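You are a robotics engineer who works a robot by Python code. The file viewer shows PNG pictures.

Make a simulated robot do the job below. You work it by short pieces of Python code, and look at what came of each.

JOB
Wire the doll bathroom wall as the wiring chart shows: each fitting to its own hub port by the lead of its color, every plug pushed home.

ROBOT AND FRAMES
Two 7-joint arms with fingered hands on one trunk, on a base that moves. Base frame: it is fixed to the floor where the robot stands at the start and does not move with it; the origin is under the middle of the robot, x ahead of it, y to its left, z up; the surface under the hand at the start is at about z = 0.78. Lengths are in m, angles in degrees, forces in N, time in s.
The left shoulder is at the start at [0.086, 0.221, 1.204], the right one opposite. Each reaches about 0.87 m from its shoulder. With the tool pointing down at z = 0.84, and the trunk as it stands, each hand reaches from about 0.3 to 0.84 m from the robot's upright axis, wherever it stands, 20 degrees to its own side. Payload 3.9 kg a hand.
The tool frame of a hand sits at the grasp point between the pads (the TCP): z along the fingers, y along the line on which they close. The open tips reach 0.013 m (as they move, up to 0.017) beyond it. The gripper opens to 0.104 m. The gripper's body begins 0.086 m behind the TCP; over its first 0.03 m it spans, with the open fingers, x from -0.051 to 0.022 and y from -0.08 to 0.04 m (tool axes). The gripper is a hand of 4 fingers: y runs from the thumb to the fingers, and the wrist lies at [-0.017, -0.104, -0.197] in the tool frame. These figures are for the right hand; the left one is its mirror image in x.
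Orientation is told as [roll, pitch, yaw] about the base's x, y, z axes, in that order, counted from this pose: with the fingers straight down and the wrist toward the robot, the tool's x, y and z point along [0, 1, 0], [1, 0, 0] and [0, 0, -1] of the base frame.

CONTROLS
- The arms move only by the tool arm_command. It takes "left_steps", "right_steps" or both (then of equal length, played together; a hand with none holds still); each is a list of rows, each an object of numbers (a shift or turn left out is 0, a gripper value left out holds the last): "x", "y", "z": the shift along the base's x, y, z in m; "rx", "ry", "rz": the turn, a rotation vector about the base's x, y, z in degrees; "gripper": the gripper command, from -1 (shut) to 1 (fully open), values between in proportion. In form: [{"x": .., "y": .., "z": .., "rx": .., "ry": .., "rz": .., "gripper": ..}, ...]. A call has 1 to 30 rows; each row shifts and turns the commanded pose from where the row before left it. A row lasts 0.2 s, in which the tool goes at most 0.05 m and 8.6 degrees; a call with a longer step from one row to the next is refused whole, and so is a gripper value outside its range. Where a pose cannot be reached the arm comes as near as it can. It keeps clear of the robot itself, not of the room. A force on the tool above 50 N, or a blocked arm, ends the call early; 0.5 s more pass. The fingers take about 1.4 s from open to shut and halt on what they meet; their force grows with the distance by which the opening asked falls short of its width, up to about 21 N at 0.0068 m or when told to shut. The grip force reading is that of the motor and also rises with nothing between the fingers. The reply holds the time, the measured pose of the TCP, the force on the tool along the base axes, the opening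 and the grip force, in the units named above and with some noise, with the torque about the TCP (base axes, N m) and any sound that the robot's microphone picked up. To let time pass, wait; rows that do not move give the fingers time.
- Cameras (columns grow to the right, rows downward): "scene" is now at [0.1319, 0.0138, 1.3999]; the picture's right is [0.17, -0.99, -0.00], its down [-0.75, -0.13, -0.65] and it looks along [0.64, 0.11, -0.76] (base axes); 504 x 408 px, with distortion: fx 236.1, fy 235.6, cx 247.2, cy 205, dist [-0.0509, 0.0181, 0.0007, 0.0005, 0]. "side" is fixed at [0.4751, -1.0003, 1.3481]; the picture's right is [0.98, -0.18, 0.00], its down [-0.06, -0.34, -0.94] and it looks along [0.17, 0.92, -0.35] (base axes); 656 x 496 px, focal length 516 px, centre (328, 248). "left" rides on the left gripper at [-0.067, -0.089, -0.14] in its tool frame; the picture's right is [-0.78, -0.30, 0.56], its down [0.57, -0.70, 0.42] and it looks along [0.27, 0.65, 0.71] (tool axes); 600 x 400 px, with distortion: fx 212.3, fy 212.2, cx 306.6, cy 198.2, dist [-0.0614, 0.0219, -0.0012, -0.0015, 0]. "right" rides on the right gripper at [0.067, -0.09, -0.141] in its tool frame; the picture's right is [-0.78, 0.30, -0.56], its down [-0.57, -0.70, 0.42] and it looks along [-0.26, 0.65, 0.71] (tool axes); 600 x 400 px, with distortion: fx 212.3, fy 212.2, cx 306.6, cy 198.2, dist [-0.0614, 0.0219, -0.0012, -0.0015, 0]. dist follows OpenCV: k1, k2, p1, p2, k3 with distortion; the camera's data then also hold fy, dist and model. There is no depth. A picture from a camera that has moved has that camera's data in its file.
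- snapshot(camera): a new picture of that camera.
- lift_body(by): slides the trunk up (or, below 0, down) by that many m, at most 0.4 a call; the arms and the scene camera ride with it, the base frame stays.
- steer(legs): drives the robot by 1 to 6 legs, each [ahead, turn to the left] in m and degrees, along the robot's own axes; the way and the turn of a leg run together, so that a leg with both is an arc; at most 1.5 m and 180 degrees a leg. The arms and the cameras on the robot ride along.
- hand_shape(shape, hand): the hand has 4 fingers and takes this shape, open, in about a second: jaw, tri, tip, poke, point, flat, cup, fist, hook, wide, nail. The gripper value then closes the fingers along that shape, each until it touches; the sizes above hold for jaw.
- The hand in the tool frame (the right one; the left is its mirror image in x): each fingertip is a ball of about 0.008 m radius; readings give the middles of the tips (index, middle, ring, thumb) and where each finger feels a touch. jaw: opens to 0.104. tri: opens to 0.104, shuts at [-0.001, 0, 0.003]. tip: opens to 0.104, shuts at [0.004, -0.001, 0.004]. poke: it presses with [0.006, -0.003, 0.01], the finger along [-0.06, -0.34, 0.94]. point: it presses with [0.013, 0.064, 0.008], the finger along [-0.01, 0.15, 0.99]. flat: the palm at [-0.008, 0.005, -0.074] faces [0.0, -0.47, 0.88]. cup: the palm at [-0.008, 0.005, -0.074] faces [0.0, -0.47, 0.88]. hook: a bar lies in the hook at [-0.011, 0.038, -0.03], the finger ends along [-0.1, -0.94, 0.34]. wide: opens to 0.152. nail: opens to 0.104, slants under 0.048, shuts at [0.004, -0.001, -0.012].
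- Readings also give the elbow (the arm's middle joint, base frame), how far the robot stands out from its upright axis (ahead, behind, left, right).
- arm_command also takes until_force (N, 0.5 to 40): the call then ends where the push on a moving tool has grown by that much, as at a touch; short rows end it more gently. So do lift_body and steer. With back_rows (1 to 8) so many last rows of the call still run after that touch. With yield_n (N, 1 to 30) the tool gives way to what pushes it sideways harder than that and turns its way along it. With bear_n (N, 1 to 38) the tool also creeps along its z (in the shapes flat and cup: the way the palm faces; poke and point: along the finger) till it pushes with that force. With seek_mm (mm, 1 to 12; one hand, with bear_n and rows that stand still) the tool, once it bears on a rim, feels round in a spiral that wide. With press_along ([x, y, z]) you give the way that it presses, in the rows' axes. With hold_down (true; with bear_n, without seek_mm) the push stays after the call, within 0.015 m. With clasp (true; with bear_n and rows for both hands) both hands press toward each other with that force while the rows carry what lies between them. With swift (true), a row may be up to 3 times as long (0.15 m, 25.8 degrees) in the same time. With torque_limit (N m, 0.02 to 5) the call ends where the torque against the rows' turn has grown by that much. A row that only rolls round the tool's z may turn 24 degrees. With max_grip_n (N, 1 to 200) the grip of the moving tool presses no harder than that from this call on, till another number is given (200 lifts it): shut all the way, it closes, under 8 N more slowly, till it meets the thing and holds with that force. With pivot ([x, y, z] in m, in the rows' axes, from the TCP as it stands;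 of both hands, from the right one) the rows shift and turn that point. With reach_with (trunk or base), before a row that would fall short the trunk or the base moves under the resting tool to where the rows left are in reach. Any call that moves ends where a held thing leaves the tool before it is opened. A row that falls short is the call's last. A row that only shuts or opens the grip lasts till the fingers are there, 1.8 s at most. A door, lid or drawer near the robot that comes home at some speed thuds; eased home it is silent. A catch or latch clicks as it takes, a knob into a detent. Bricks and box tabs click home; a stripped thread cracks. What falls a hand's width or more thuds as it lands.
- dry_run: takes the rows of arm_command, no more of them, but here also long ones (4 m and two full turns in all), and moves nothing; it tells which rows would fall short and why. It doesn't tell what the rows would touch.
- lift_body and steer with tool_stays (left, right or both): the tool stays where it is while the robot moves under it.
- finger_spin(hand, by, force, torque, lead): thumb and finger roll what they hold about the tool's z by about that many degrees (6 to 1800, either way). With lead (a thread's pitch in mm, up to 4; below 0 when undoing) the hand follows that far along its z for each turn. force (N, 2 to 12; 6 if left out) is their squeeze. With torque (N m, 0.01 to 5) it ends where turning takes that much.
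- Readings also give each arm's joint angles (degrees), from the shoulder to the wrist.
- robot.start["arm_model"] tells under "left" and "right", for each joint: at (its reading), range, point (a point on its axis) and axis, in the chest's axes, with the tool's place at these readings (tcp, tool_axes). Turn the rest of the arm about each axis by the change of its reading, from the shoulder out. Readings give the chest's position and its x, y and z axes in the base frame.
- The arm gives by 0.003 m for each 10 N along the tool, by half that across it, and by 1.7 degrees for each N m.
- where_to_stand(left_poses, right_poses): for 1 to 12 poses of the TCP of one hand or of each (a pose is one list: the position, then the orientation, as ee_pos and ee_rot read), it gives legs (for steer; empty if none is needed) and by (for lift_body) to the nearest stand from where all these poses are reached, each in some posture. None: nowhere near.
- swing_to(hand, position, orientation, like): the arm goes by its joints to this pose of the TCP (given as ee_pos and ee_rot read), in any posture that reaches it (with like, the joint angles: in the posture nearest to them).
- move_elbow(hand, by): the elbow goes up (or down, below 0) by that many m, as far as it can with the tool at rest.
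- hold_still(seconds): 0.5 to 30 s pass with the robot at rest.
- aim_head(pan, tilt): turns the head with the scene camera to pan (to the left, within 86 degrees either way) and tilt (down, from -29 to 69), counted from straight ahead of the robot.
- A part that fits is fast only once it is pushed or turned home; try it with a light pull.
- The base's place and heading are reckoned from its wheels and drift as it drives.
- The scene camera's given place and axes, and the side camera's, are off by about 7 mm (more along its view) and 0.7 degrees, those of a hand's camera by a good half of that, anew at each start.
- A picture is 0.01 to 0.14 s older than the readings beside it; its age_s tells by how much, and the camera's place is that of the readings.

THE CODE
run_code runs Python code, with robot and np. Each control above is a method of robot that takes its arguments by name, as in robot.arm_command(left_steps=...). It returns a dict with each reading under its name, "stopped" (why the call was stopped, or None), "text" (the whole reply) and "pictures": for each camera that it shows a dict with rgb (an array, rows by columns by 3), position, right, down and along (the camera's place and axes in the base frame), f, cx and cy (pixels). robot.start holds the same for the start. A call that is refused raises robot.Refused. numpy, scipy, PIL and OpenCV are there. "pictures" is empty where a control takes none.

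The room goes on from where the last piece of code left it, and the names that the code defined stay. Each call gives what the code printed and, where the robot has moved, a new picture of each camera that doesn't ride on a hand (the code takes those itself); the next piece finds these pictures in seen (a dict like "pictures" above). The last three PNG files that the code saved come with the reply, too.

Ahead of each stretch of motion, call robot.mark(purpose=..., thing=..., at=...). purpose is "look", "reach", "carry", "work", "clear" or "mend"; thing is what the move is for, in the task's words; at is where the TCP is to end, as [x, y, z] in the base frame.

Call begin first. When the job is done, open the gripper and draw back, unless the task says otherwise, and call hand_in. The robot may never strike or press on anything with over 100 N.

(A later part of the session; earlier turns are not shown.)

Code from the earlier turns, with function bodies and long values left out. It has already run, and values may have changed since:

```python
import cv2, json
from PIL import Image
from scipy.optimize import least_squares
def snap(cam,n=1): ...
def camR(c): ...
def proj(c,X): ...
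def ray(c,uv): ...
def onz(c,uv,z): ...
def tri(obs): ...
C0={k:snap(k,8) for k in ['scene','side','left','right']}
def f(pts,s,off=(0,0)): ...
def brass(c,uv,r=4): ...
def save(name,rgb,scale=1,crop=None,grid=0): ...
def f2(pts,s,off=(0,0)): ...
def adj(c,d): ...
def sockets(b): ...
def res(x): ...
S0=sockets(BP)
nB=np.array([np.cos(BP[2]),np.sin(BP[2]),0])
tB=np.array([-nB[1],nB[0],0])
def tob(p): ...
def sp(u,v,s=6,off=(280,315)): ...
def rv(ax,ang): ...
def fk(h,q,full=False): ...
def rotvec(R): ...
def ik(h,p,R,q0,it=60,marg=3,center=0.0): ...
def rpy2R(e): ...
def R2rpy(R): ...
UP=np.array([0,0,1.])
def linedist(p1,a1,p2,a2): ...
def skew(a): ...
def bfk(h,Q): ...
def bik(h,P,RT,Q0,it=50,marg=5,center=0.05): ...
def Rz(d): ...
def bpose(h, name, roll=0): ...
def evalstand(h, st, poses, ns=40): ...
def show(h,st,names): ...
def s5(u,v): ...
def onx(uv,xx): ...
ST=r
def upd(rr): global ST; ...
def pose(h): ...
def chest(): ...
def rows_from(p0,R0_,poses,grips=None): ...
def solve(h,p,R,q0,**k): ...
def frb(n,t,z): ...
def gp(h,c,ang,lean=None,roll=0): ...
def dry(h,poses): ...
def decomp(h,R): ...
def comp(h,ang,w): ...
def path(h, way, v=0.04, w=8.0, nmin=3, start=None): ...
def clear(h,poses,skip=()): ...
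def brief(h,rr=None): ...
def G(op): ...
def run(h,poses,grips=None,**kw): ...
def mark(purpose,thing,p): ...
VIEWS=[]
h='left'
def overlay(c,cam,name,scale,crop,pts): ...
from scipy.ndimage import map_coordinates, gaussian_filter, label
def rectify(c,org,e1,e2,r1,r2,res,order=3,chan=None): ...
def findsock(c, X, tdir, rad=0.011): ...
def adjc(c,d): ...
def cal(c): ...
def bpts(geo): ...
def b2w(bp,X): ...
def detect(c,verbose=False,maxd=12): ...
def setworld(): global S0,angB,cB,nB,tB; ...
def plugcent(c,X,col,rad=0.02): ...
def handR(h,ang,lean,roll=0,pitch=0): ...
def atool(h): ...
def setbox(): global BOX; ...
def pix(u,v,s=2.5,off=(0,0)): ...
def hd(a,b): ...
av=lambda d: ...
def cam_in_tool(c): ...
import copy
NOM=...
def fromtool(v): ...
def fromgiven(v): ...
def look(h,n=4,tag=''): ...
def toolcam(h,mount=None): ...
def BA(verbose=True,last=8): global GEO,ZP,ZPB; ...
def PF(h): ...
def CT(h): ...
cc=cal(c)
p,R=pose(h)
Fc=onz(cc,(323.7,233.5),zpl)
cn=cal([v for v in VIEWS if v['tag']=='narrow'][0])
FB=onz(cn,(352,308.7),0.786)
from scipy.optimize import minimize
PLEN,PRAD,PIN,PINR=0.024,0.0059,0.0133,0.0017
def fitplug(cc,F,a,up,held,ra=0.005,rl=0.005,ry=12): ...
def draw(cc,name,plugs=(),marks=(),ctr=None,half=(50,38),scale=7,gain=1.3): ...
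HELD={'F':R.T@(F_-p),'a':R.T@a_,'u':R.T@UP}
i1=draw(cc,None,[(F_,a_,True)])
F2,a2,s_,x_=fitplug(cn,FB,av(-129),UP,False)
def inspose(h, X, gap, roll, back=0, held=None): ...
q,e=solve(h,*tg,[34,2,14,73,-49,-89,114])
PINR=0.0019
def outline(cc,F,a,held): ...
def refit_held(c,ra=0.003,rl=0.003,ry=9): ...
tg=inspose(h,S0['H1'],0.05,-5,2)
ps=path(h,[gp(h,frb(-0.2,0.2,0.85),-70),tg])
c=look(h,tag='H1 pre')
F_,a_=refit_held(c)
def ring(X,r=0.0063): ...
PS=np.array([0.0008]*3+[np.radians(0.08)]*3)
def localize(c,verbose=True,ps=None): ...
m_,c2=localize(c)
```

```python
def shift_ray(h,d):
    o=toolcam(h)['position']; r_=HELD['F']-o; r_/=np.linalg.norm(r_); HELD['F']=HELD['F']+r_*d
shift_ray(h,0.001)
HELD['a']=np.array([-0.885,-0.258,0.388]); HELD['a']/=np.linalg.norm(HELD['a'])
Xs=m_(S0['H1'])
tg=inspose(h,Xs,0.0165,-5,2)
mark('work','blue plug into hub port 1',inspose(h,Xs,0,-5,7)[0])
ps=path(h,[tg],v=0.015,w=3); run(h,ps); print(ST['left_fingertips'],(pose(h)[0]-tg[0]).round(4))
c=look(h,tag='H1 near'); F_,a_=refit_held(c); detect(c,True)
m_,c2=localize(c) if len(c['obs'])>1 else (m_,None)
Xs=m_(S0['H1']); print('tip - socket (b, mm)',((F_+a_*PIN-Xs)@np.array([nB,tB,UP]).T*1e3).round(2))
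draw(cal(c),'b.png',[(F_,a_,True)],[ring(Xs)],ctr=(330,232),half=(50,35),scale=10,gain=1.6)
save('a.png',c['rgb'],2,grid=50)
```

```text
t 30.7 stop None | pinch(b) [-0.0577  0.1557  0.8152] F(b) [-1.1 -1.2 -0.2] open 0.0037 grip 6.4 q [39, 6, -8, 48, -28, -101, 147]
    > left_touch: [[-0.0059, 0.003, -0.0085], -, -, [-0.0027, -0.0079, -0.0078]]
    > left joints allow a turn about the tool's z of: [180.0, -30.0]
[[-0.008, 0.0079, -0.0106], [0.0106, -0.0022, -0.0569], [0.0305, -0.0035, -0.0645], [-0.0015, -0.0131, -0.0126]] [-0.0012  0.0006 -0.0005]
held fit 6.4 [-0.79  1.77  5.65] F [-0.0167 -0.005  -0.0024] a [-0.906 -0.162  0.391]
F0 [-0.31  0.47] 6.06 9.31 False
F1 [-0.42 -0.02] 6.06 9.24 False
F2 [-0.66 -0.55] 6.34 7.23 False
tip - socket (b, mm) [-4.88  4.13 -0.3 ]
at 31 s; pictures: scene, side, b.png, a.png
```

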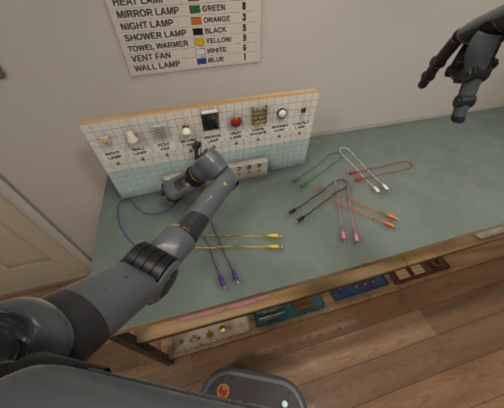

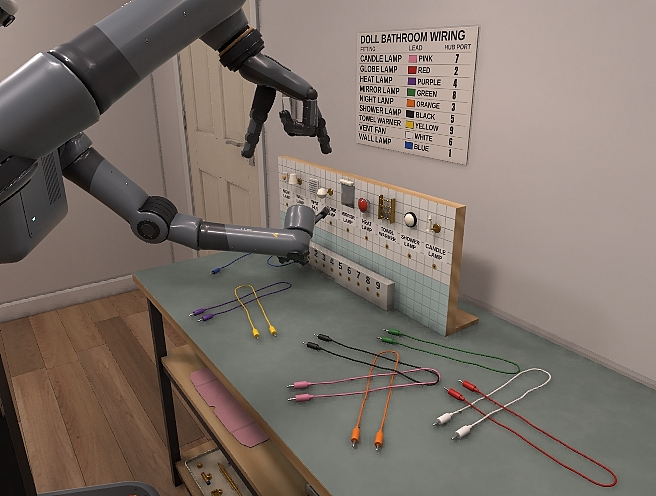

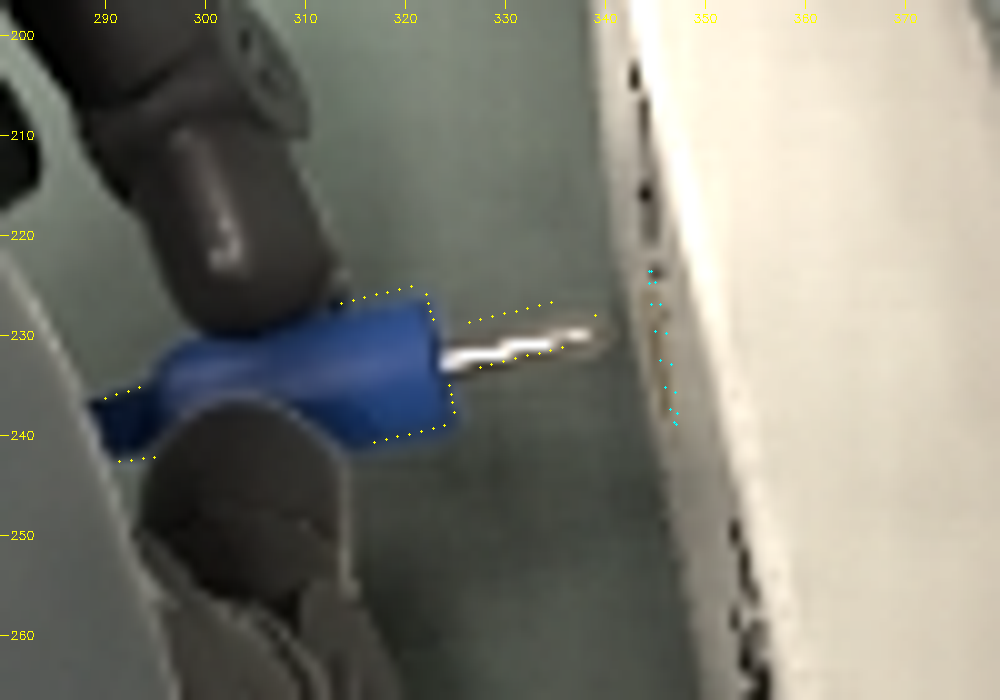

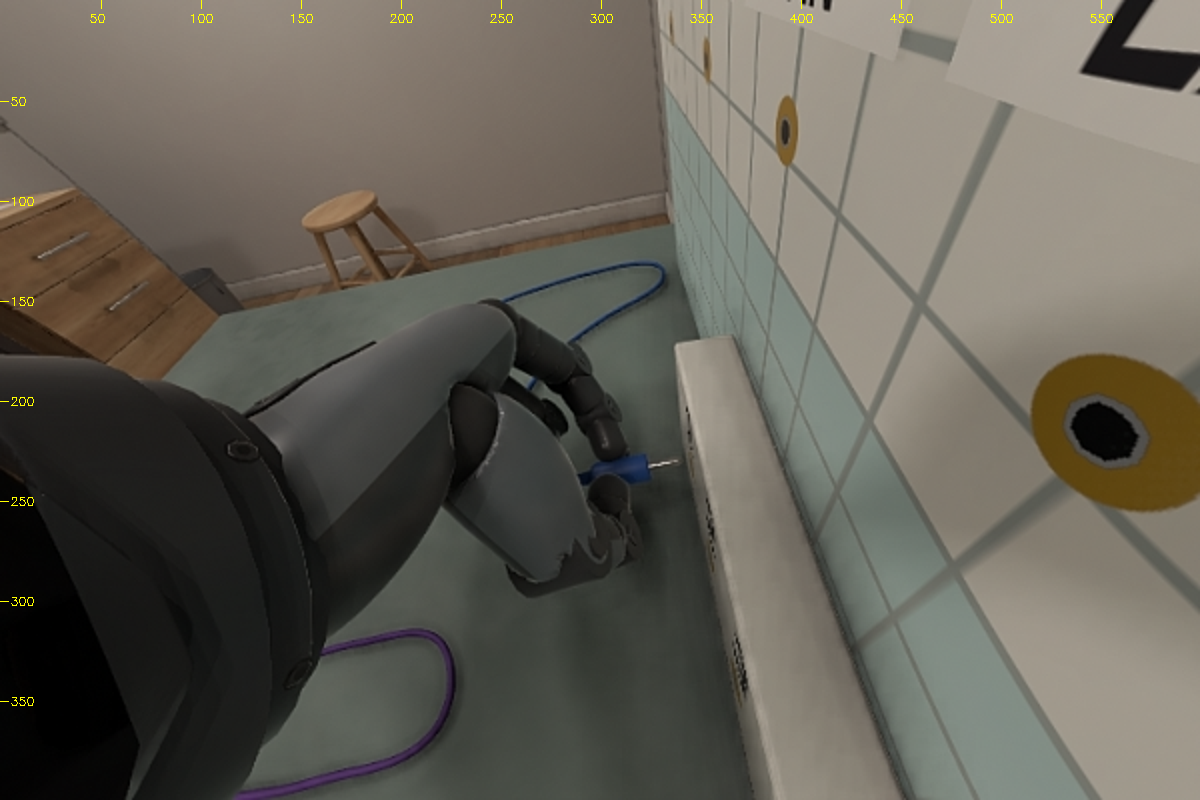

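```python
def plugness(rgb,col):
    I=np.clip(np.asarray(rgb,np.float32),0,255); R_,G_,B_=I[...,0],I[...,1],I[...,2]; S=R_+G_+B_+40
    if col=='b': f=(B_-(R_+G_)/2)/S
    elif col=='r': f=(R_-(G_+B_)/2)/S*0.6
    elif col=='o': f=(R_-B_)/S*0.6
    elif col=='y': f=((R_+G_)/2-B_)/S*0.8
    elif col=='g': f=(G_-(R_+B_)/2)/S*1.2
    elif col=='u': f=((R_+B_)/2-G_)/S*1.4
    elif col=='p': f=((R_*0.7+B_*0.3)-G_)/S*2
    elif col=='w': f=np.log(S)*0.4
    elif col=='k': f=-np.log(S)*0.3
    return f.astype(np.float32)
def outline(cc,F,a,held,pin=True):
    r=F-cc['position']; r/=np.linalg.norm(r); w=np.cross(a,r); sn=np.linalg.norm(w); w/=sn; k=abs(a@r)/sn
    P=[];N=[];Wt=[]
    for sg in (1,-1):
        for s in np.arange(0.001,(0.0075 if held else 0.0225),0.001): P.append(F-a*s+w*sg*PRAD); N.append(w*sg); Wt.append(1)
        for y in (0.0028,0.0035,0.0042,0.005):
            e=k*np.sqrt(PRAD**2-y*y); P.append(F+a*e+w*sg*y); N.append(a); Wt.append(1.5)
        for s in np.arange(0.0252,0.0285,0.001): P.append(F-a*s+w*sg*(0.0031-(s-0.024)*0.1)); N.append(w*sg); Wt.append(1)
        if not held:
            for y in (0.0042,0.005): e=k*np.sqrt(PRAD**2-y*y); P.append(F-a*(PLEN+e)+w*sg*y); N.append(-a); Wt.append(1.2)
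        if pin:
            for s in np.arange(0.003,0.0115,0.002): P.append(F+a*s+w*sg*PINR); N.append(w); Wt.append(0)
    if pin: P.append(F+a*PIN); N.append(a); Wt.append(0)
    return np.array(P),np.array(N),np.array(Wt)
def fitplug(cc,F,a,up,held,col,ra=0.005,rl=0.005,ry=12):
    img=plugness(cc['rgb'],col)
    u0,v0=proj(cc,F)[0]; x0,y0=max(int(u0)-80,0),max(int(v0)-80,0); sub=cv2.resize(img[y0:y0+160,x0:x0+160],None,fx=4,fy=4,interpolation=cv2.INTER_CUBIC)
    l=np.cross(up,a); l/=np.linalg.norm(l); dpx=1.2*((F-cc['position'])@cc['along'])/cc['f']
    def hyp(x): a2=rv(up,np.radians(x[2]))@a; return F+a*x[0]*1e-3+l*x[1]*1e-3,a2
    def smp(P):
        uv=(proj(cc,P)-[x0,y0]+0.5)*4-0.5
        return map_coordinates(sub,[uv[:,1],uv[:,0]],order=1,mode='nearest')
    def score(x,off=None):
        P,N,Wt=outline(cc,*hyp(x),held,False)
        if off is None: off=np.zeros((1,3))
        PP=(P[None]+off[:,None]); d=0
        for m in (0.5,1): d=d+smp((PP-N*dpx*m).reshape(-1,3))-smp((PP+N*dpx*m).reshape(-1,3))
        return (d.reshape(len(off),-1)*Wt).sum(1)/Wt.sum()
    A_,L_=np.meshgrid(np.arange(-ra,ra+1e-6,0.0007),np.arange(-rl,rl+1e-6,0.0006)); off=A_.reshape(-1,1)*a+L_.reshape(-1,1)*l
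    best=(-9,None)
    for yw in np.arange(-ry,ry+.1,3):
        s=score([0,0,yw],off); i=s.argmax()
        if s[i]>best[0]: best=(s[i],[A_.ravel()[i]*1e3,L_.ravel()[i]*1e3,yw])
    x=np.array(best[1]); o=minimize(lambda x:-score(x)[0],x,method='Nelder-Mead',options=dict(initial_simplex=x+np.vstack([np.zeros(3),np.diag([0.4,0.4,2])]),xatol=0.02,fatol=1e-5))
    return (*hyp(o.x),-o.fun,o.x)
def refit_held(c,ra=0.003,rl=0.003,ry=9):
    cc=cal(c); p,R=c['tool']
    F_,a_,s_,x_=fitplug(cc,p+R@HELD['F'],R@HELD['a'],R@HELD['u'],True,HELD['col'],ra,rl,ry)
    HELD['F']=R.T@(F_-p); HELD['a']=R.T@a_; print('held fit',round(s_,2),x_.round(2),'F',HELD['F'].round(4),'a',HELD['a'].round(3),'tip px',proj(cc,F_+a_*PIN)[0].round(1)); return F_,a_
HELD['col']='b'
ims=[]
for v in VIEWS[-4:]:
    F_,a_=refit_held(v); ims.append(draw(cal(v),None,[(F_,a_,True)],ctr=(318,233),half=(32,18),scale=10,gain=1.6))
Image.fromarray(np.vstack([np.hstack(ims[:2]),np.hstack(ims[2:])])).save('a.png')
print('tip - socket (b, mm)',((F_+a_*PIN-Xs)@np.array([nB,tB,UP]).T*1e3).round(2))
```

```text
held fit 0.33 [-0.53 -1.14 -5.4 ] F [-0.0161 -0.0061 -0.0026] a [-0.886 -0.254  0.388] tip px [339.  230.7]
held fit 0.34 [-0.06 -0.45 -1.35] F [-0.0159 -0.0065 -0.0026] a [-0.88  -0.276  0.387] tip px [339.1 231.5]
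held fit 0.28 [0.64 0.56 3.77] F [-0.0166 -0.0061 -0.0023] a [-0.896 -0.213  0.39 ] tip px [339.6 229.9]
held fit 0.27 [-0.13  0.13  0.47] F [-0.0165 -0.006  -0.0024] a [-0.898 -0.205  0.39 ] tip px [339.4 229.6]
tip - socket (b, mm) [-4.81  2.6  -0.43]
at 31 s; pictures: a.png
```

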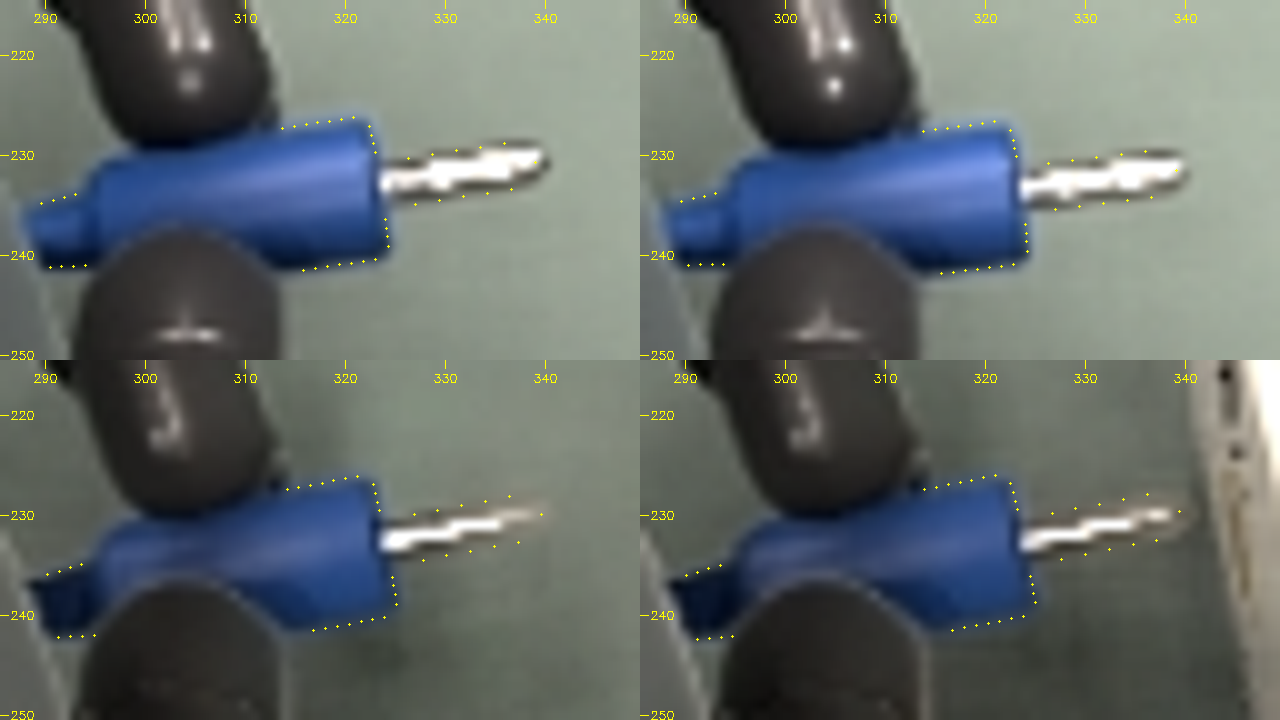

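```python
sd1=snap('side',10); sc1=snap('scene',10)
pts=[('T',F_+a_*PIN),('F',F_),('B',F_-a_*PLEN),('H1',Xs)]
overlay(sd1,cal(C0['side']),'a.png',14,(265,230,330,280),pts)
overlay(sc1,cal(C0['scene']),'b.png',14,(150,165,205,215),pts)
```

```text
at 31 s; pictures: a.png, b.png
```

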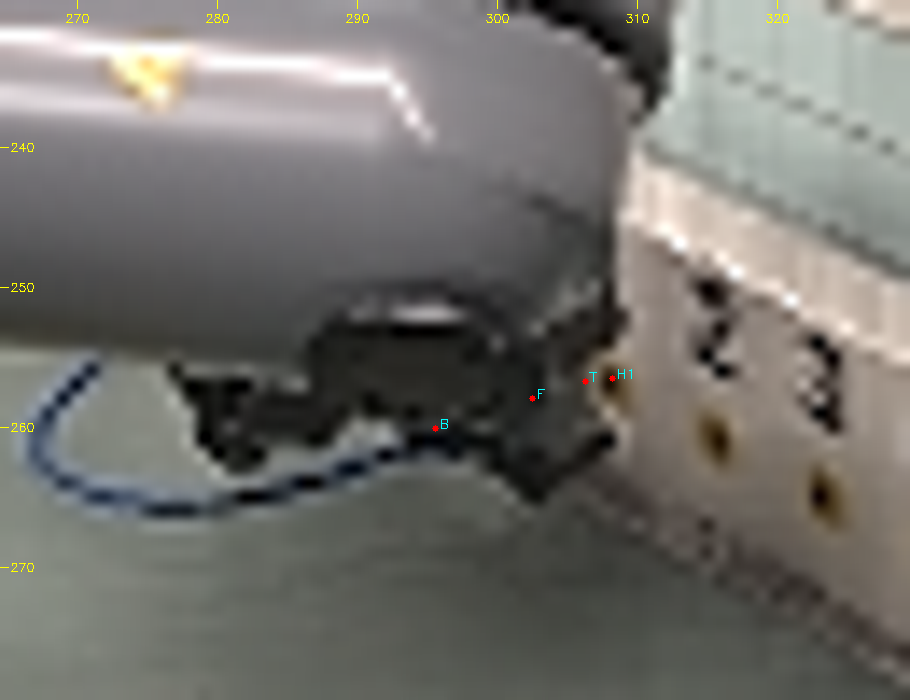

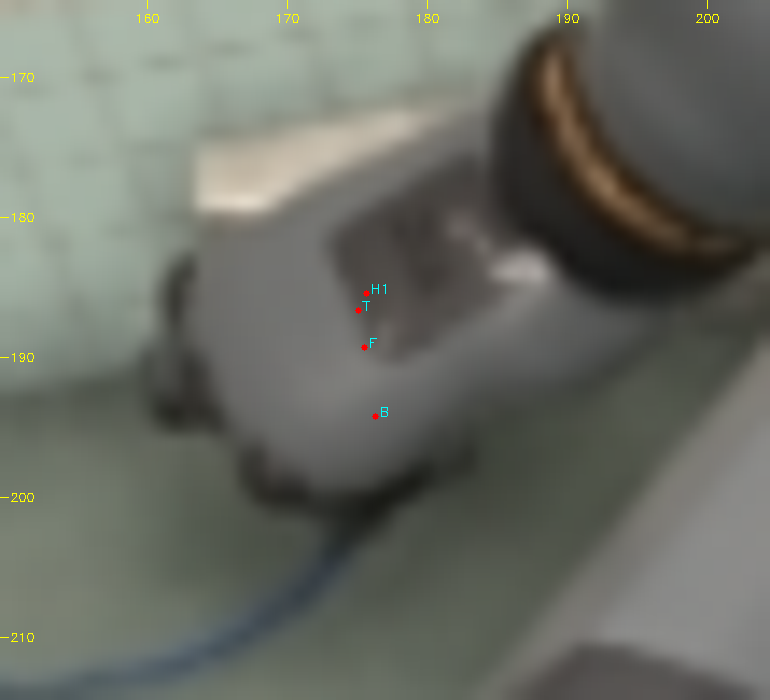

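```python
Xa=Xs+(0.47*tB-0.88*UP)*0.001
ps=[inspose(h,Xa,g,-5,b) for g,b in [(0.0155,2),(0.014,2),(0.012,2),(0.010,2.5),(0.008,3),(0.006,4)]]
print(clear(h,ps))
run(h,ps,until_force=3)
def tipoff(X):
    p,R=pose(h); return ((p+R@(HELD['F']+HELD['a']*PIN)-X)@np.array([nB,tB,UP]).T*1e3).round(2)
print('tip-socket',tipoff(Xs))
c=look(h,tag='H1 touch')
draw(cal(c),'b.png',[],[ring(Xs)],ctr=(330,232),half=(45,30),scale=10,gain=1.6);
```

```text
{'table': (0.025, 'thb'), 'board': (0.018, 'cam2'), 'hub': (0.012, 'tIP'), 'fit3': (0.021, 'cam2'), 'fit4': (0.026, 'cam2')}
t 32.3 stop stopped in row 5 (left hand): the force on the tool changed by as much as was asked; the commanded pose now lies on the row's line, as far along as the tool got | pinch(b) [-0.0493  0.1552  0.8157] F(b) [-1.  -0.4  0.2] open 0.004 grip 9.8 q [38, 7, -9, 49, -29, -99, 145]
    > left_touch: [[-0.0059, 0.0028, -0.0087], -, -, [-0.0045, -0.0074, -0.0074]]
    > left joints allow a turn about the tool's z of: [170.0, -40.0]
    > stopped in row 5 (left hand): the force on the tool changed by as much as was asked; the commanded pose now lies on the row's line, as far along as the tool got
tip-socket [3.46 0.23 0.06]
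at 32 s; pictures: scene, side, b.png
```

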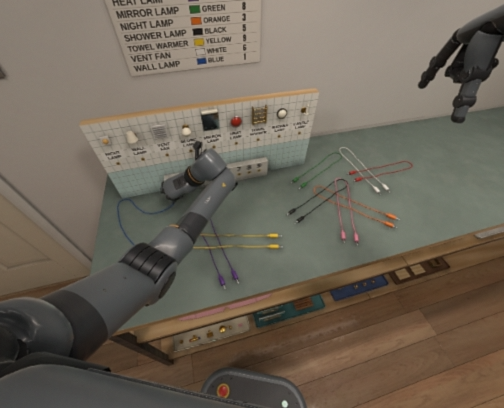

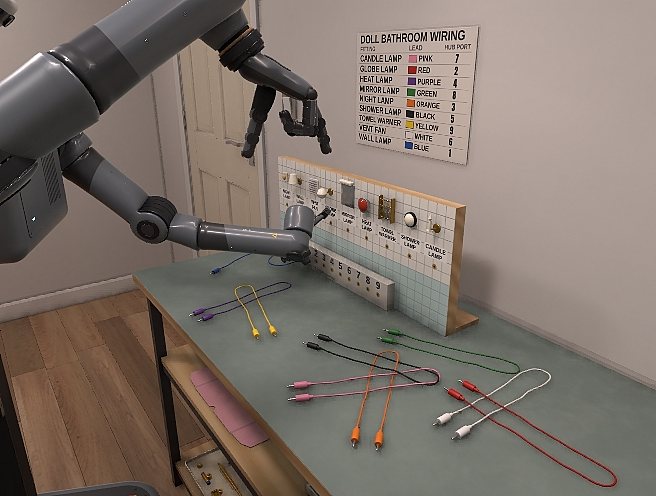

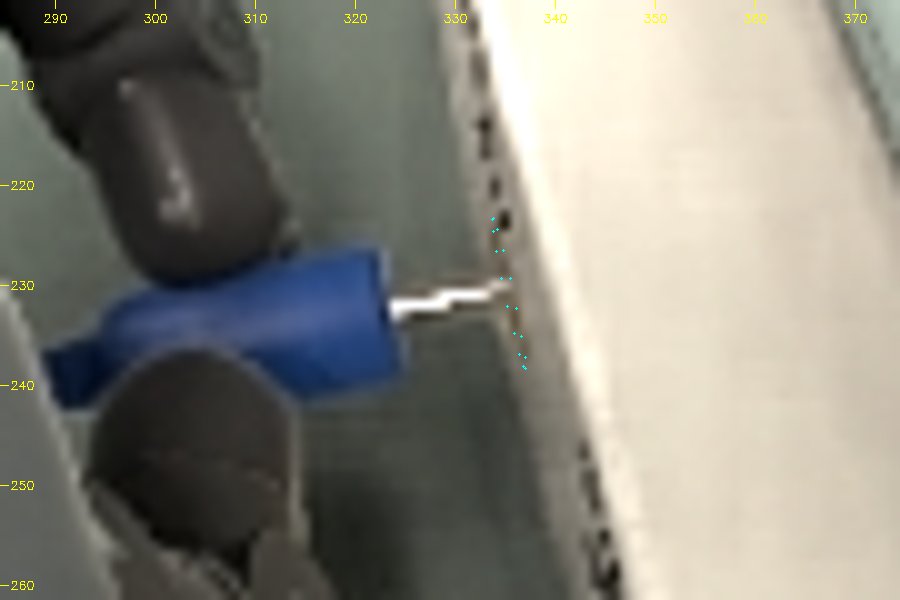

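```python
ps=[inspose(h,Xs,g,-5,b) for g,b in [(0.008,3),(0.006,3),(0.004,3.5),(0.002,4),(0.0,4.5),(-0.0015,4.5),(-0.003,4.5)]]
print(clear(h,ps))
run(h,ps,until_force=10)
print('tip-socket',tipoff(Xs),ST['left_fingertips'])
c=look(h,tag='H1 push')
draw(cal(c),'b.png',[],[ring(Xs)],ctr=(322,232),half=(45,30),scale=10,gain=1.6);
save('a.png',snap('side',6)['rgb']*1.4,10,(265,200,345,280),10)
```

```text
{'table': (0.026, 'thb'), 'board': (0.012, 'cam'), 'hub': (0.003, 'tIP'), 'fit3': (0.02, 'cam2'), 'fit4': (0.024, 'cam2')}
t 34.1 stop None | pinch(b) [-0.0414  0.1543  0.8149] F(b) [-9.5 -0.5 -0.5] open 0.005 grip 14.8 q [39, 7, -10, 48, -29, -96, 146]
    > left_touch: [[-0.0073, 0.0029, -0.0077], -, -, [-0.0016, -0.0072, -0.0092]]
    > left joints allow a turn about the tool's z of: [360.0, -40.0]
tip-socket [11.39 -1.14  0.43] [[-0.0082, 0.0074, -0.0121], [0.0106, -0.0022, -0.0569], [0.0305, -0.0035, -0.0645], [0.0017, -0.0112, -0.0142]]
at 34 s; pictures: scene, side, b.png, a.png
```

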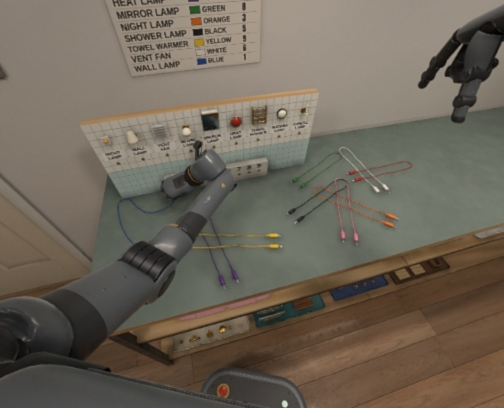

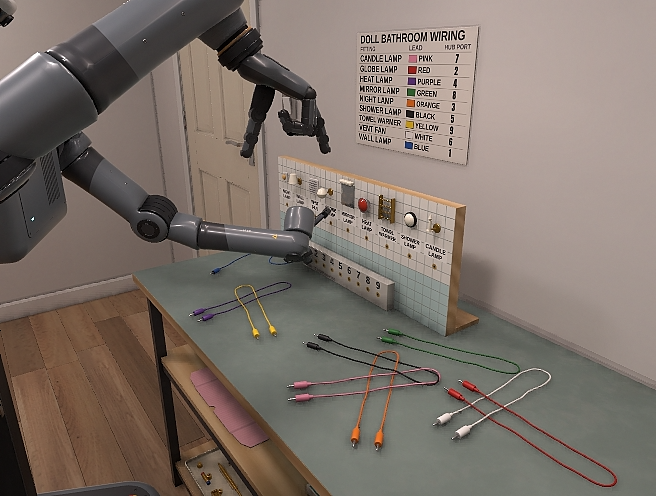

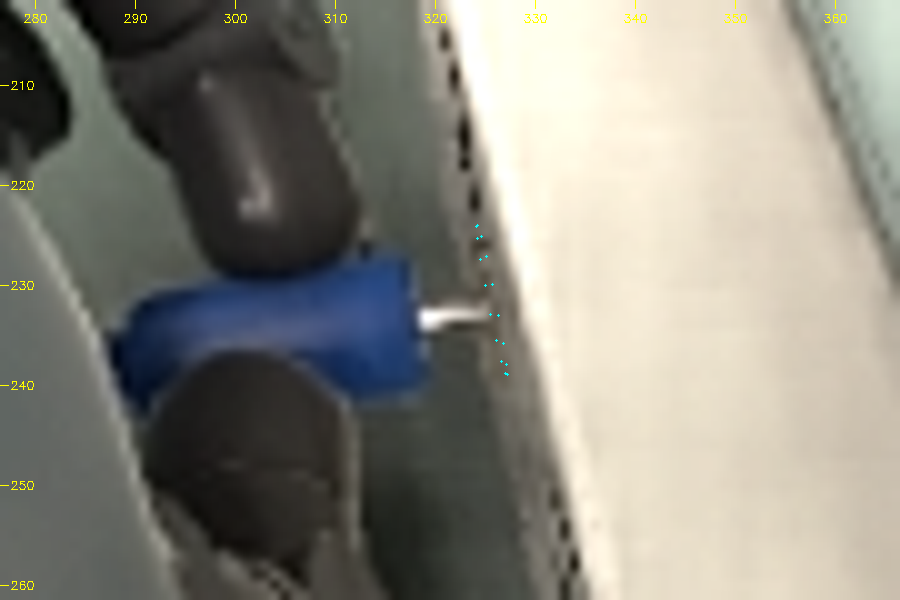

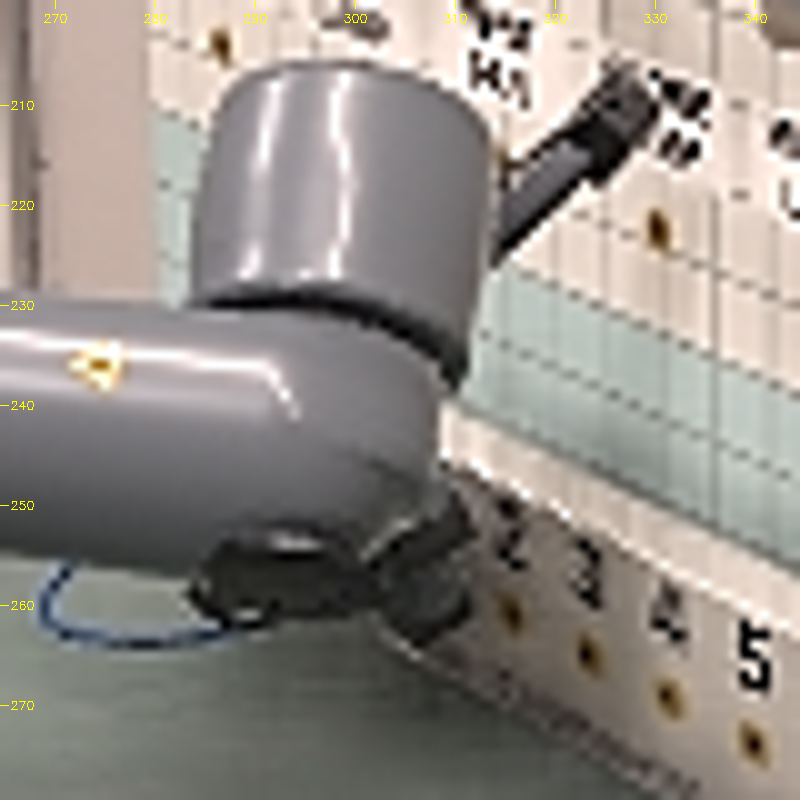

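```python
def run(h,poses,grips=None,frm=None,**kw):
    p0,R0_=frm or pose(h); rows=rows_from(p0,R0_,poses,grips)
    for i in range(0,len(rows),30):
        rr=upd(robot.arm_command(**{h+'_steps':rows[i:i+30]},**kw))
        if rr['stopped']: break
    brief(h); return rr
print(ST['left_wrist_torque'])
last=ps[-1]
t1=(last[0]-nB*0.0048,last[1])
run(h,[(last[0]-nB*0.003,last[1]),t1,t1],[None,None,G(0.018)],frm=last)
c=look(h,tag='H1 open'); i1=draw(cal(c),None,[],[ring(Xs)],ctr=(315,232),half=(35,25),scale=9,gain=1.6)
p,R=pose(h); cpt=p+R@CT(h); print('pinch - socket',((cpt-Xs)@np.array([nB,tB,UP]).T*1e3).round(1),ST['left_fingertips'])
Image.fromarray(i1).save('b.png')
```

```text
[0.03, -0.07, 0.03]
t 36.1 stop None | pinch(b) [-0.0426  0.1543  0.8143] F(b) [ 0.5 -0.9  0. ] open 0.0187 grip 0.0 q [38, 7, -10, 49, -29, -96, 146]
    > left joints allow a turn about the tool's z of: [180.0, -40.0]
pinch - socket [-18.9   1.8   2. ] [[-0.0093, 0.0155, -0.0121], [0.0108, -0.0042, -0.0467], [0.0303, -0.0071, -0.0556], [0.0002, -0.0178, -0.0136]]
at 36 s; pictures: scene, side, b.png
```

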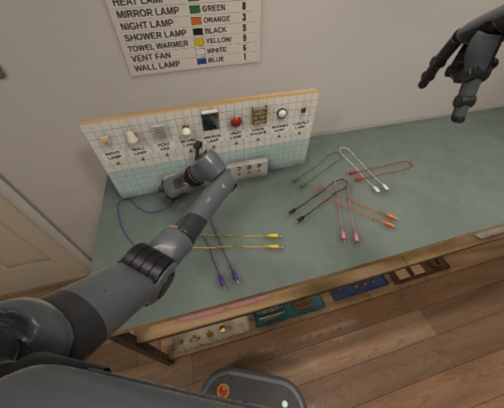

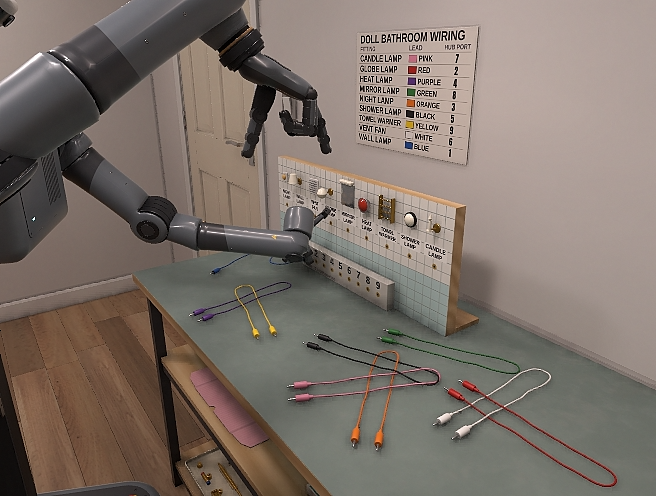

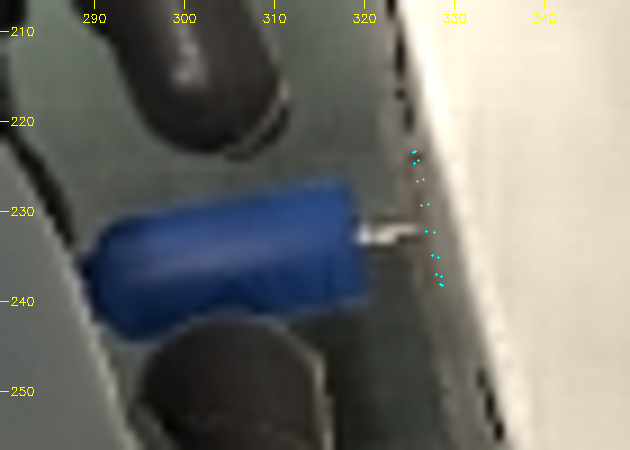

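```python
def CT(h): return np.array([0.0042 if h=='right' else -0.0042,-0.0028,-0.0125])
p,R=pose(h)
def at_pinch(X,d,R,dz=0.001): return (X-nB*d+UP*dz-R@CT(h),R)
t1=at_pinch(Xs,0.039,R)
run(h,[(p+(t1[0]-p)*s,R) for s in (0.45,0.85,1,1)],[None,None,None,-1],max_grip_n=200)
print(ST['left_fingertips'])
c=look(h,tag='H1 behind'); i1=draw(cal(c),None,[],[ring(Xs)],ctr=(320,232),half=(38,25),scale=9,gain=1.6)
Image.fromarray(i1).save('b.png')
```

```text
t 38.3 stop None | pinch(b) [-0.0639  0.1532  0.8121] F(b) [-4.3  1.5 -0.2] open 0.0 grip 21.3 q [34, 6, -10, 55, -31, -99, 145]
    > left_touch: [[-0.0115, -0.0009, -0.0046], -, -, [-0.0037, -0.0056, -0.0103]]
    > left joints allow a turn about the tool's z of: [180.0, -40.0]
[[-0.0088, 0.0048, -0.0106], [0.0114, -0.0041, -0.0479], [0.0295, -0.0067, -0.056], [0.0007, -0.0083, -0.0141]]
at 39 s; pictures: scene, side, b.png
```

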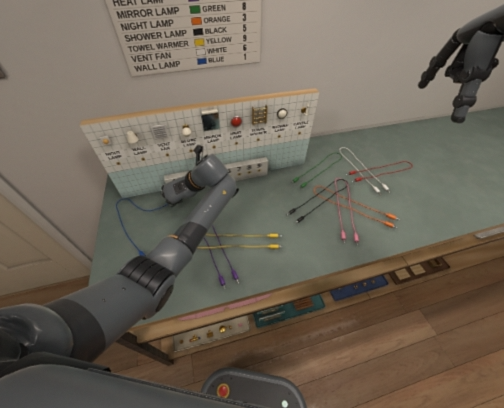

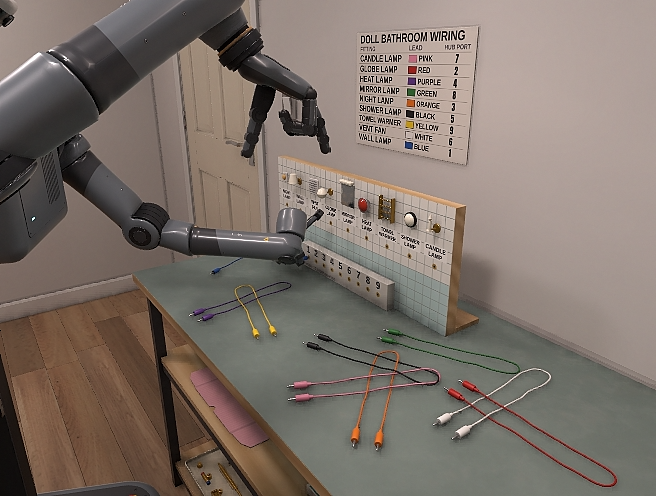

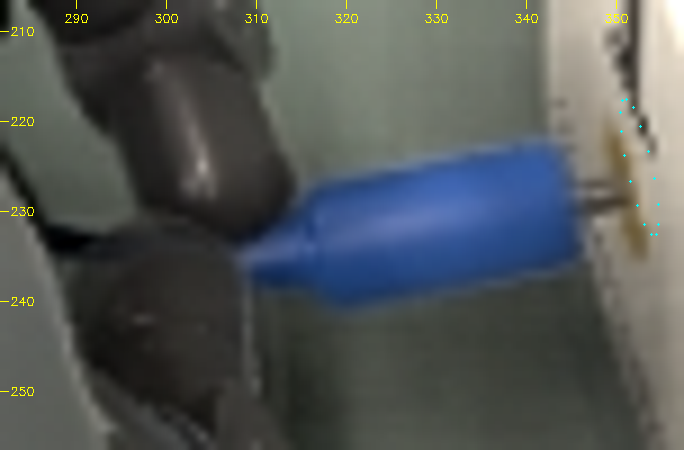

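```python
p,R=pose(h)
ps=[(p+nB*d,R) for d in np.arange(0.002,0.0141,0.002)]
run(h,ps,until_force=12)
print(ST['left_fingertips'],ST['left_wrist_torque'])
c=look(h,tag='H1 push2'); i1=draw(cal(c),'b.png',[],[ring(Xs)],ctr=(320,232),half=(38,25),scale=9,gain=1.6)
```

```text
t 40.5 stop stopped in row 7 (left hand): the force on the tool changed by as much as was asked; the commanded pose now lies on the row's line, as far along as the tool got | pinch(b) [-0.0569  0.153   0.8142] F(b) [-4.6  3.  -1. ] open 0.0 grip 20.9 q [35, 6, -10, 53, -31, -98, 145]
    > left_touch: [[-0.0092, -0.0019, -0.0079], -, -, [-0.0049, -0.0061, -0.0108]]
    > left joints allow a turn about the tool's z of: [180.0, -40.0]
    > heard: snap
    > stopped in row 7 (left hand): the force on the tool changed by as much as was asked; the commanded pose now lies on the row's line, as far along as the tool got
[[-0.0067, 0.0026, -0.0114], [0.0109, -0.0018, -0.057], [0.0305, -0.0046, -0.0638], [0.0005, -0.0063, -0.0148]] [-0.01, -0.05, 0.01]
at 40 s; pictures: scene, side, b.png
```

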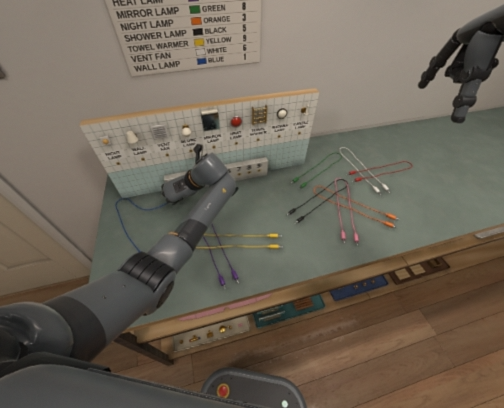

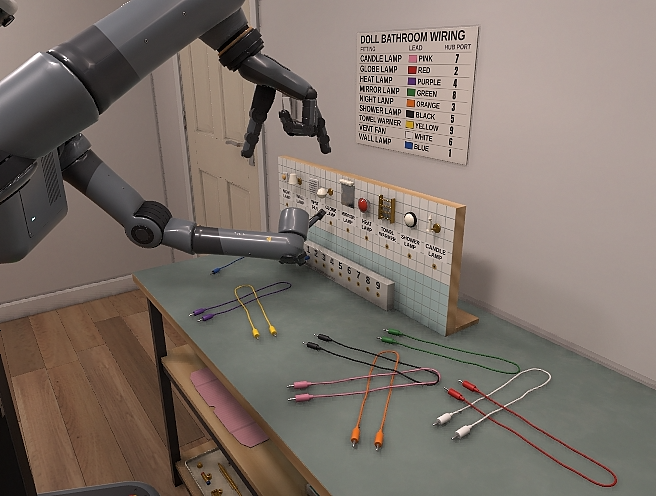

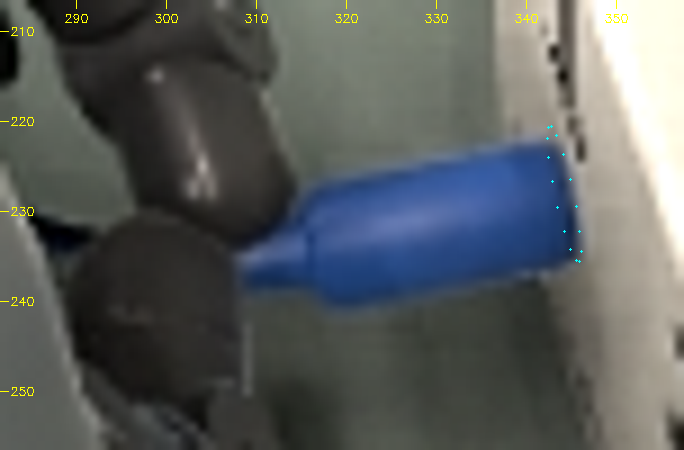

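```python
ZG=0.7896
def grasp_pose(h,F,a,up=0.0,back=0.018):
    c_=F-a*back; c_=np.array([c_[0],c_[1],ZG+up]); return gp(h,c_,hd(0*a,a))
p,R=pose(h)
mark('clear','blue plug in hub port 1',p-nB*0.02+UP*0.035)
run(h,[(p-nB*0.002,R),(p-nB*0.003,R)],[G(0.021),None])
p,R=pose(h)
hov=grasp_pose(h,F2,a2,0.02)
ps=path(h,[(p-nB*0.015+UP*0.03,R),gp(h,frb(-0.19,0.21,0.86),-50),hov]); print(len(ps),clear(h,ps))
mark('reach','blue lead, second plug',grasp_pose(h,F2,a2)[0])
run(h,ps)
c=look(h,tag='bB hover'); cc=cal(c)
F_,a_,s_,x_=fitplug(cc,F2,a2,UP,False,'b',0.008,0.008,18); print(s_,x_.round(2))
draw(cc,'b.png',[(F_,a_,False)],ctr=(315,238),half=(45,30),scale=8)
detect(c); save('a.png',c['rgb'],1.5)
```

```text
t 41.4 stop None | pinch(b) [-0.0593  0.1515  0.8144] F(b) [0.3 0.1 0.1] open 0.0229 grip 0.0 q [35, 6, -10, 54, -31, -99, 145]
    > left joints allow a turn about the tool's z of: [180.0, -40.0]
21 {'table': (0.02, 'rPIP'), 'hub': (0.035, 'tIP'), 'fit3': (0.008, 'cam2'), 'fit4': (0.032, 'cam2')}
t 46.0 stop None | pinch(b) [-0.2541  0.2775  0.8095] F(b) [0.4 0.2 0.7] open 0.022 grip 0.0 q [-19, 54, 6, 110, 82, -64, -13]
    > left joints allow a turn about the tool's z of: [170.0, -160.0]
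0.23681166086502936 [1.83 0.74 2.26]
at 46 s; pictures: scene, side, b.png, a.png
```

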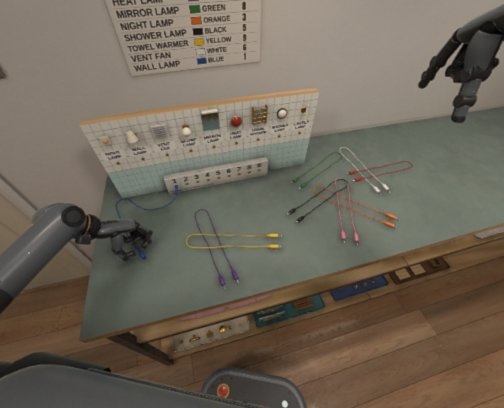

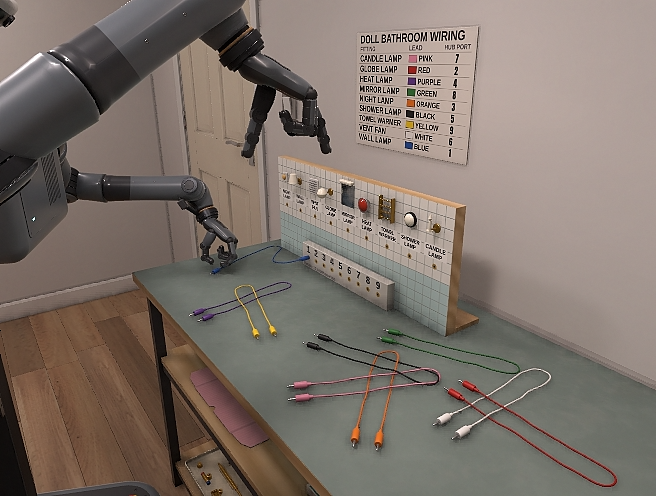

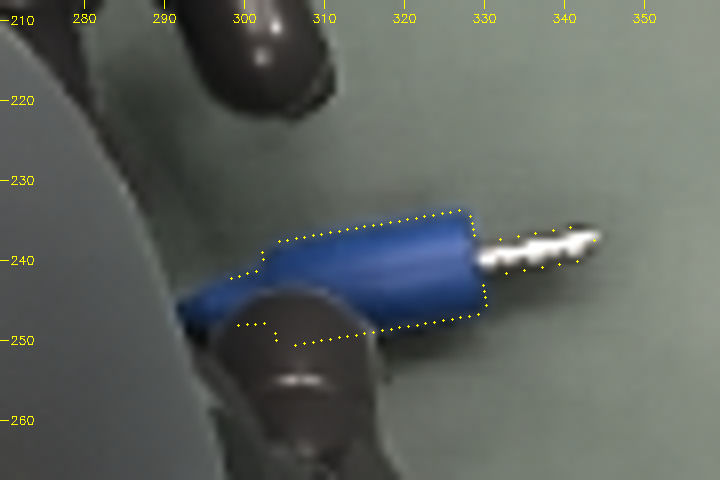

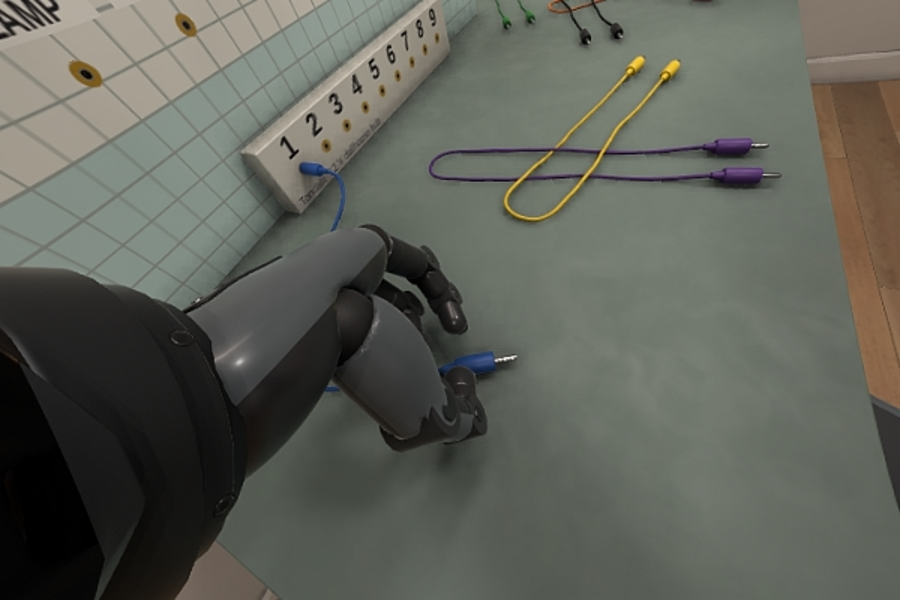

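```python
HELD0=copy.deepcopy(HELD); HELD0['F']=np.array([-0.0178,-0.0066,-0.0018])
for roll in (0,10,20,30,40):
    print(roll,[clear(h,[inspose(h,S0['F1'],g,roll,3,HELD0)]) for g in (0.005,)])
def pick(h,F,a,col,back=0.0175,grip=6):
    global HELD
    g=grasp_pose(h,F,a,0.0012,back); p,R=pose(h)
    g1=(g[0]+UP*0.009,g[1]); ps=[g1,(g[0]+UP*0.003,g[1]),g]
    if np.linalg.norm(g1[0]-p)>0.025 or np.degrees(np.linalg.norm(rotvec(g[1]@R.T)))>8: ps=path(h,[(g[0]+UP*0.014,g[1])],v=0.02,w=7,nmin=2)+ps[1:]
    run(h,ps)
    upd(robot.arm_command(**{h+'_steps':[{},{},{}]},bear_n=3,press_along=[0,0,-1])); brief(h)
    upd(robot.arm_command(**{h+'_steps':[dict(gripper=-1)]},bear_n=3,press_along=[0,0,-1],max_grip_n=grip)); brief(h)
    p,R=pose(h); cz=(p+R@CT(h))
    F0=cz+a*back-UP*0.0042
    HELD=dict(F=R.T@(F0-p),a=R.T@a,u=R.T@UP,col=col)
    c=look(h,tag='shut'); F_,a_=refit_held(c,0.004,0.003,12)
    return c,F_,a_
c,F_,a_=pick(h,F_,a_,'b'); print(ST['left_fingertips'])
draw(cal(c),'b.png',[(F_,a_,True)],ctr=(315,234),half=(40,25),scale=8);
```

```text
0 [{'board': (0.007, 'cam'), 'fit0': (0.027, 'iMCP'), 'fit1': (-0.007, 'tbase'), 'fit2': (0.029, 'tMCP'), 'fit3': (0.03, 'wrist')}]
10 [{'board': (0.013, 'tIP'), 'fit0': (0.024, 'iMCP'), 'fit1': (-0.009, 'tbase'), 'fit2': (0.027, 'tMCP')}]
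20 [{'board': (0.013, 'tIP'), 'fit0': (0.028, 'iMCP'), 'fit1': (-0.009, 'tbase'), 'fit2': (0.03, 'tMCP')}]
30 [{'board': (0.013, 'tIP'), 'fit0': (0.026, 'palm'), 'fit1': (-0.009, 'tbase'), 'fit2': (0.035, 'tMCP')}]
40 [{'board': (0.013, 'tIP'), 'fit0': (0.026, 'palm'), 'fit1': (-0.007, 'tbase')}]
t 46.8 stop None | pinch(b) [-0.2533  0.2774  0.7905] F(b) [0.3 0.1 2.2] open 0.022 grip 0.1 q [-19, 53, 4, 109, 79, -62, -11]
    > left joints allow a turn about the tool's z of: [170.0, -160.0]
t 47.8 stop None | pinch(b) [-0.2534  0.277   0.7908] F(b) [-0.8 -1.2  2.5] open 0.0217 grip 0.0 q [-18, 53, 4, 109, 79, -62, -12]
    > left_mean force: [-0.38, -0.53, 1.99]
    > left_touch: [[-0.0042, 0.0206, -0.0047], -, -, -]
    > right_mean force: [0.22, 0.15, -0.12]
    > left joints allow a turn about the tool's z of: [170.0, -160.0]
t 49.3 stop None | pinch(b) [-0.2529  0.2783  0.7882] F(b) [-0.1  0.4  1.6] open 0.0078 grip 3.1 q [-18, 53, 4, 109, 79, -62, -12]
    > left_touch: [[-0.0054, 0.0045, -0.0104], -, -, [0.0006, -0.0072, -0.0102]]
    > left joints allow a turn about the tool's z of: [170.0, -160.0]
held fit 0.28 [ 0.36 -0.14 -2.76] F [-0.0183 -0.0073 -0.0016] a [-0.864 -0.316  0.391] tip px [342.5 231.8]
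[[-0.0077, 0.0086, -0.0126], [0.0103, -0.0038, -0.051], [0.0289, -0.007, -0.0591], [0.0007, -0.014, -0.0144]]
at 49 s; pictures: scene, side, b.png
```

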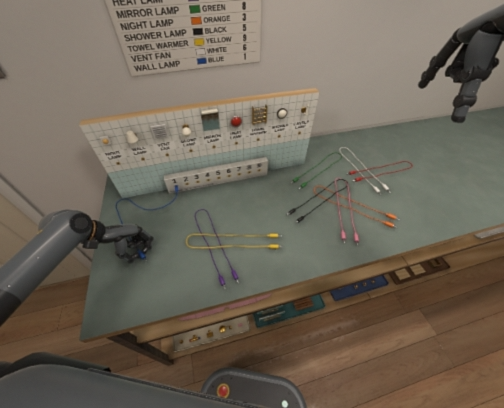

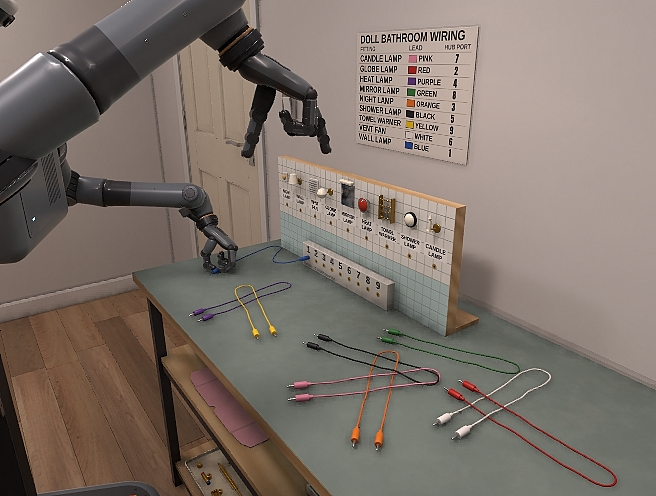

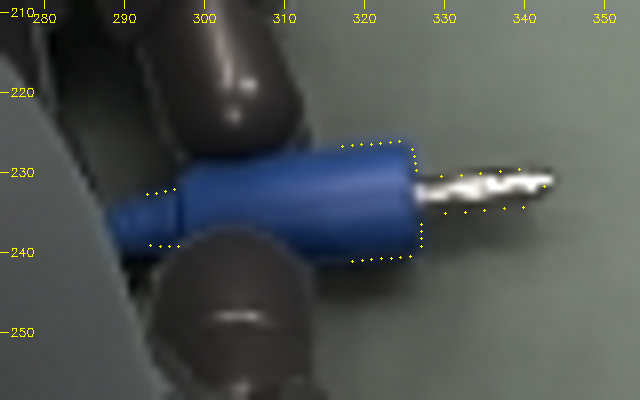

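```python
sdL=snap('side',10)
save('a.png',np.vstack([save(None,C0['side']['rgb']*1.3,9,(275,165,455,245),10)]),1)
i1=save(None,C0['left']['rgb']*1.3,6,(205,215,315,335),10); i2=save(None,C0['left']['rgb']*1.3,6,(290,55,420,215),10)
save('b.png',np.hstack([np.vstack([i1,np.zeros((i2.shape[0]-i1.shape[0],i1.shape[1],3),np.uint8)]),i2]),1)
```

```text
at 49 s; pictures: a.png, b.png
```

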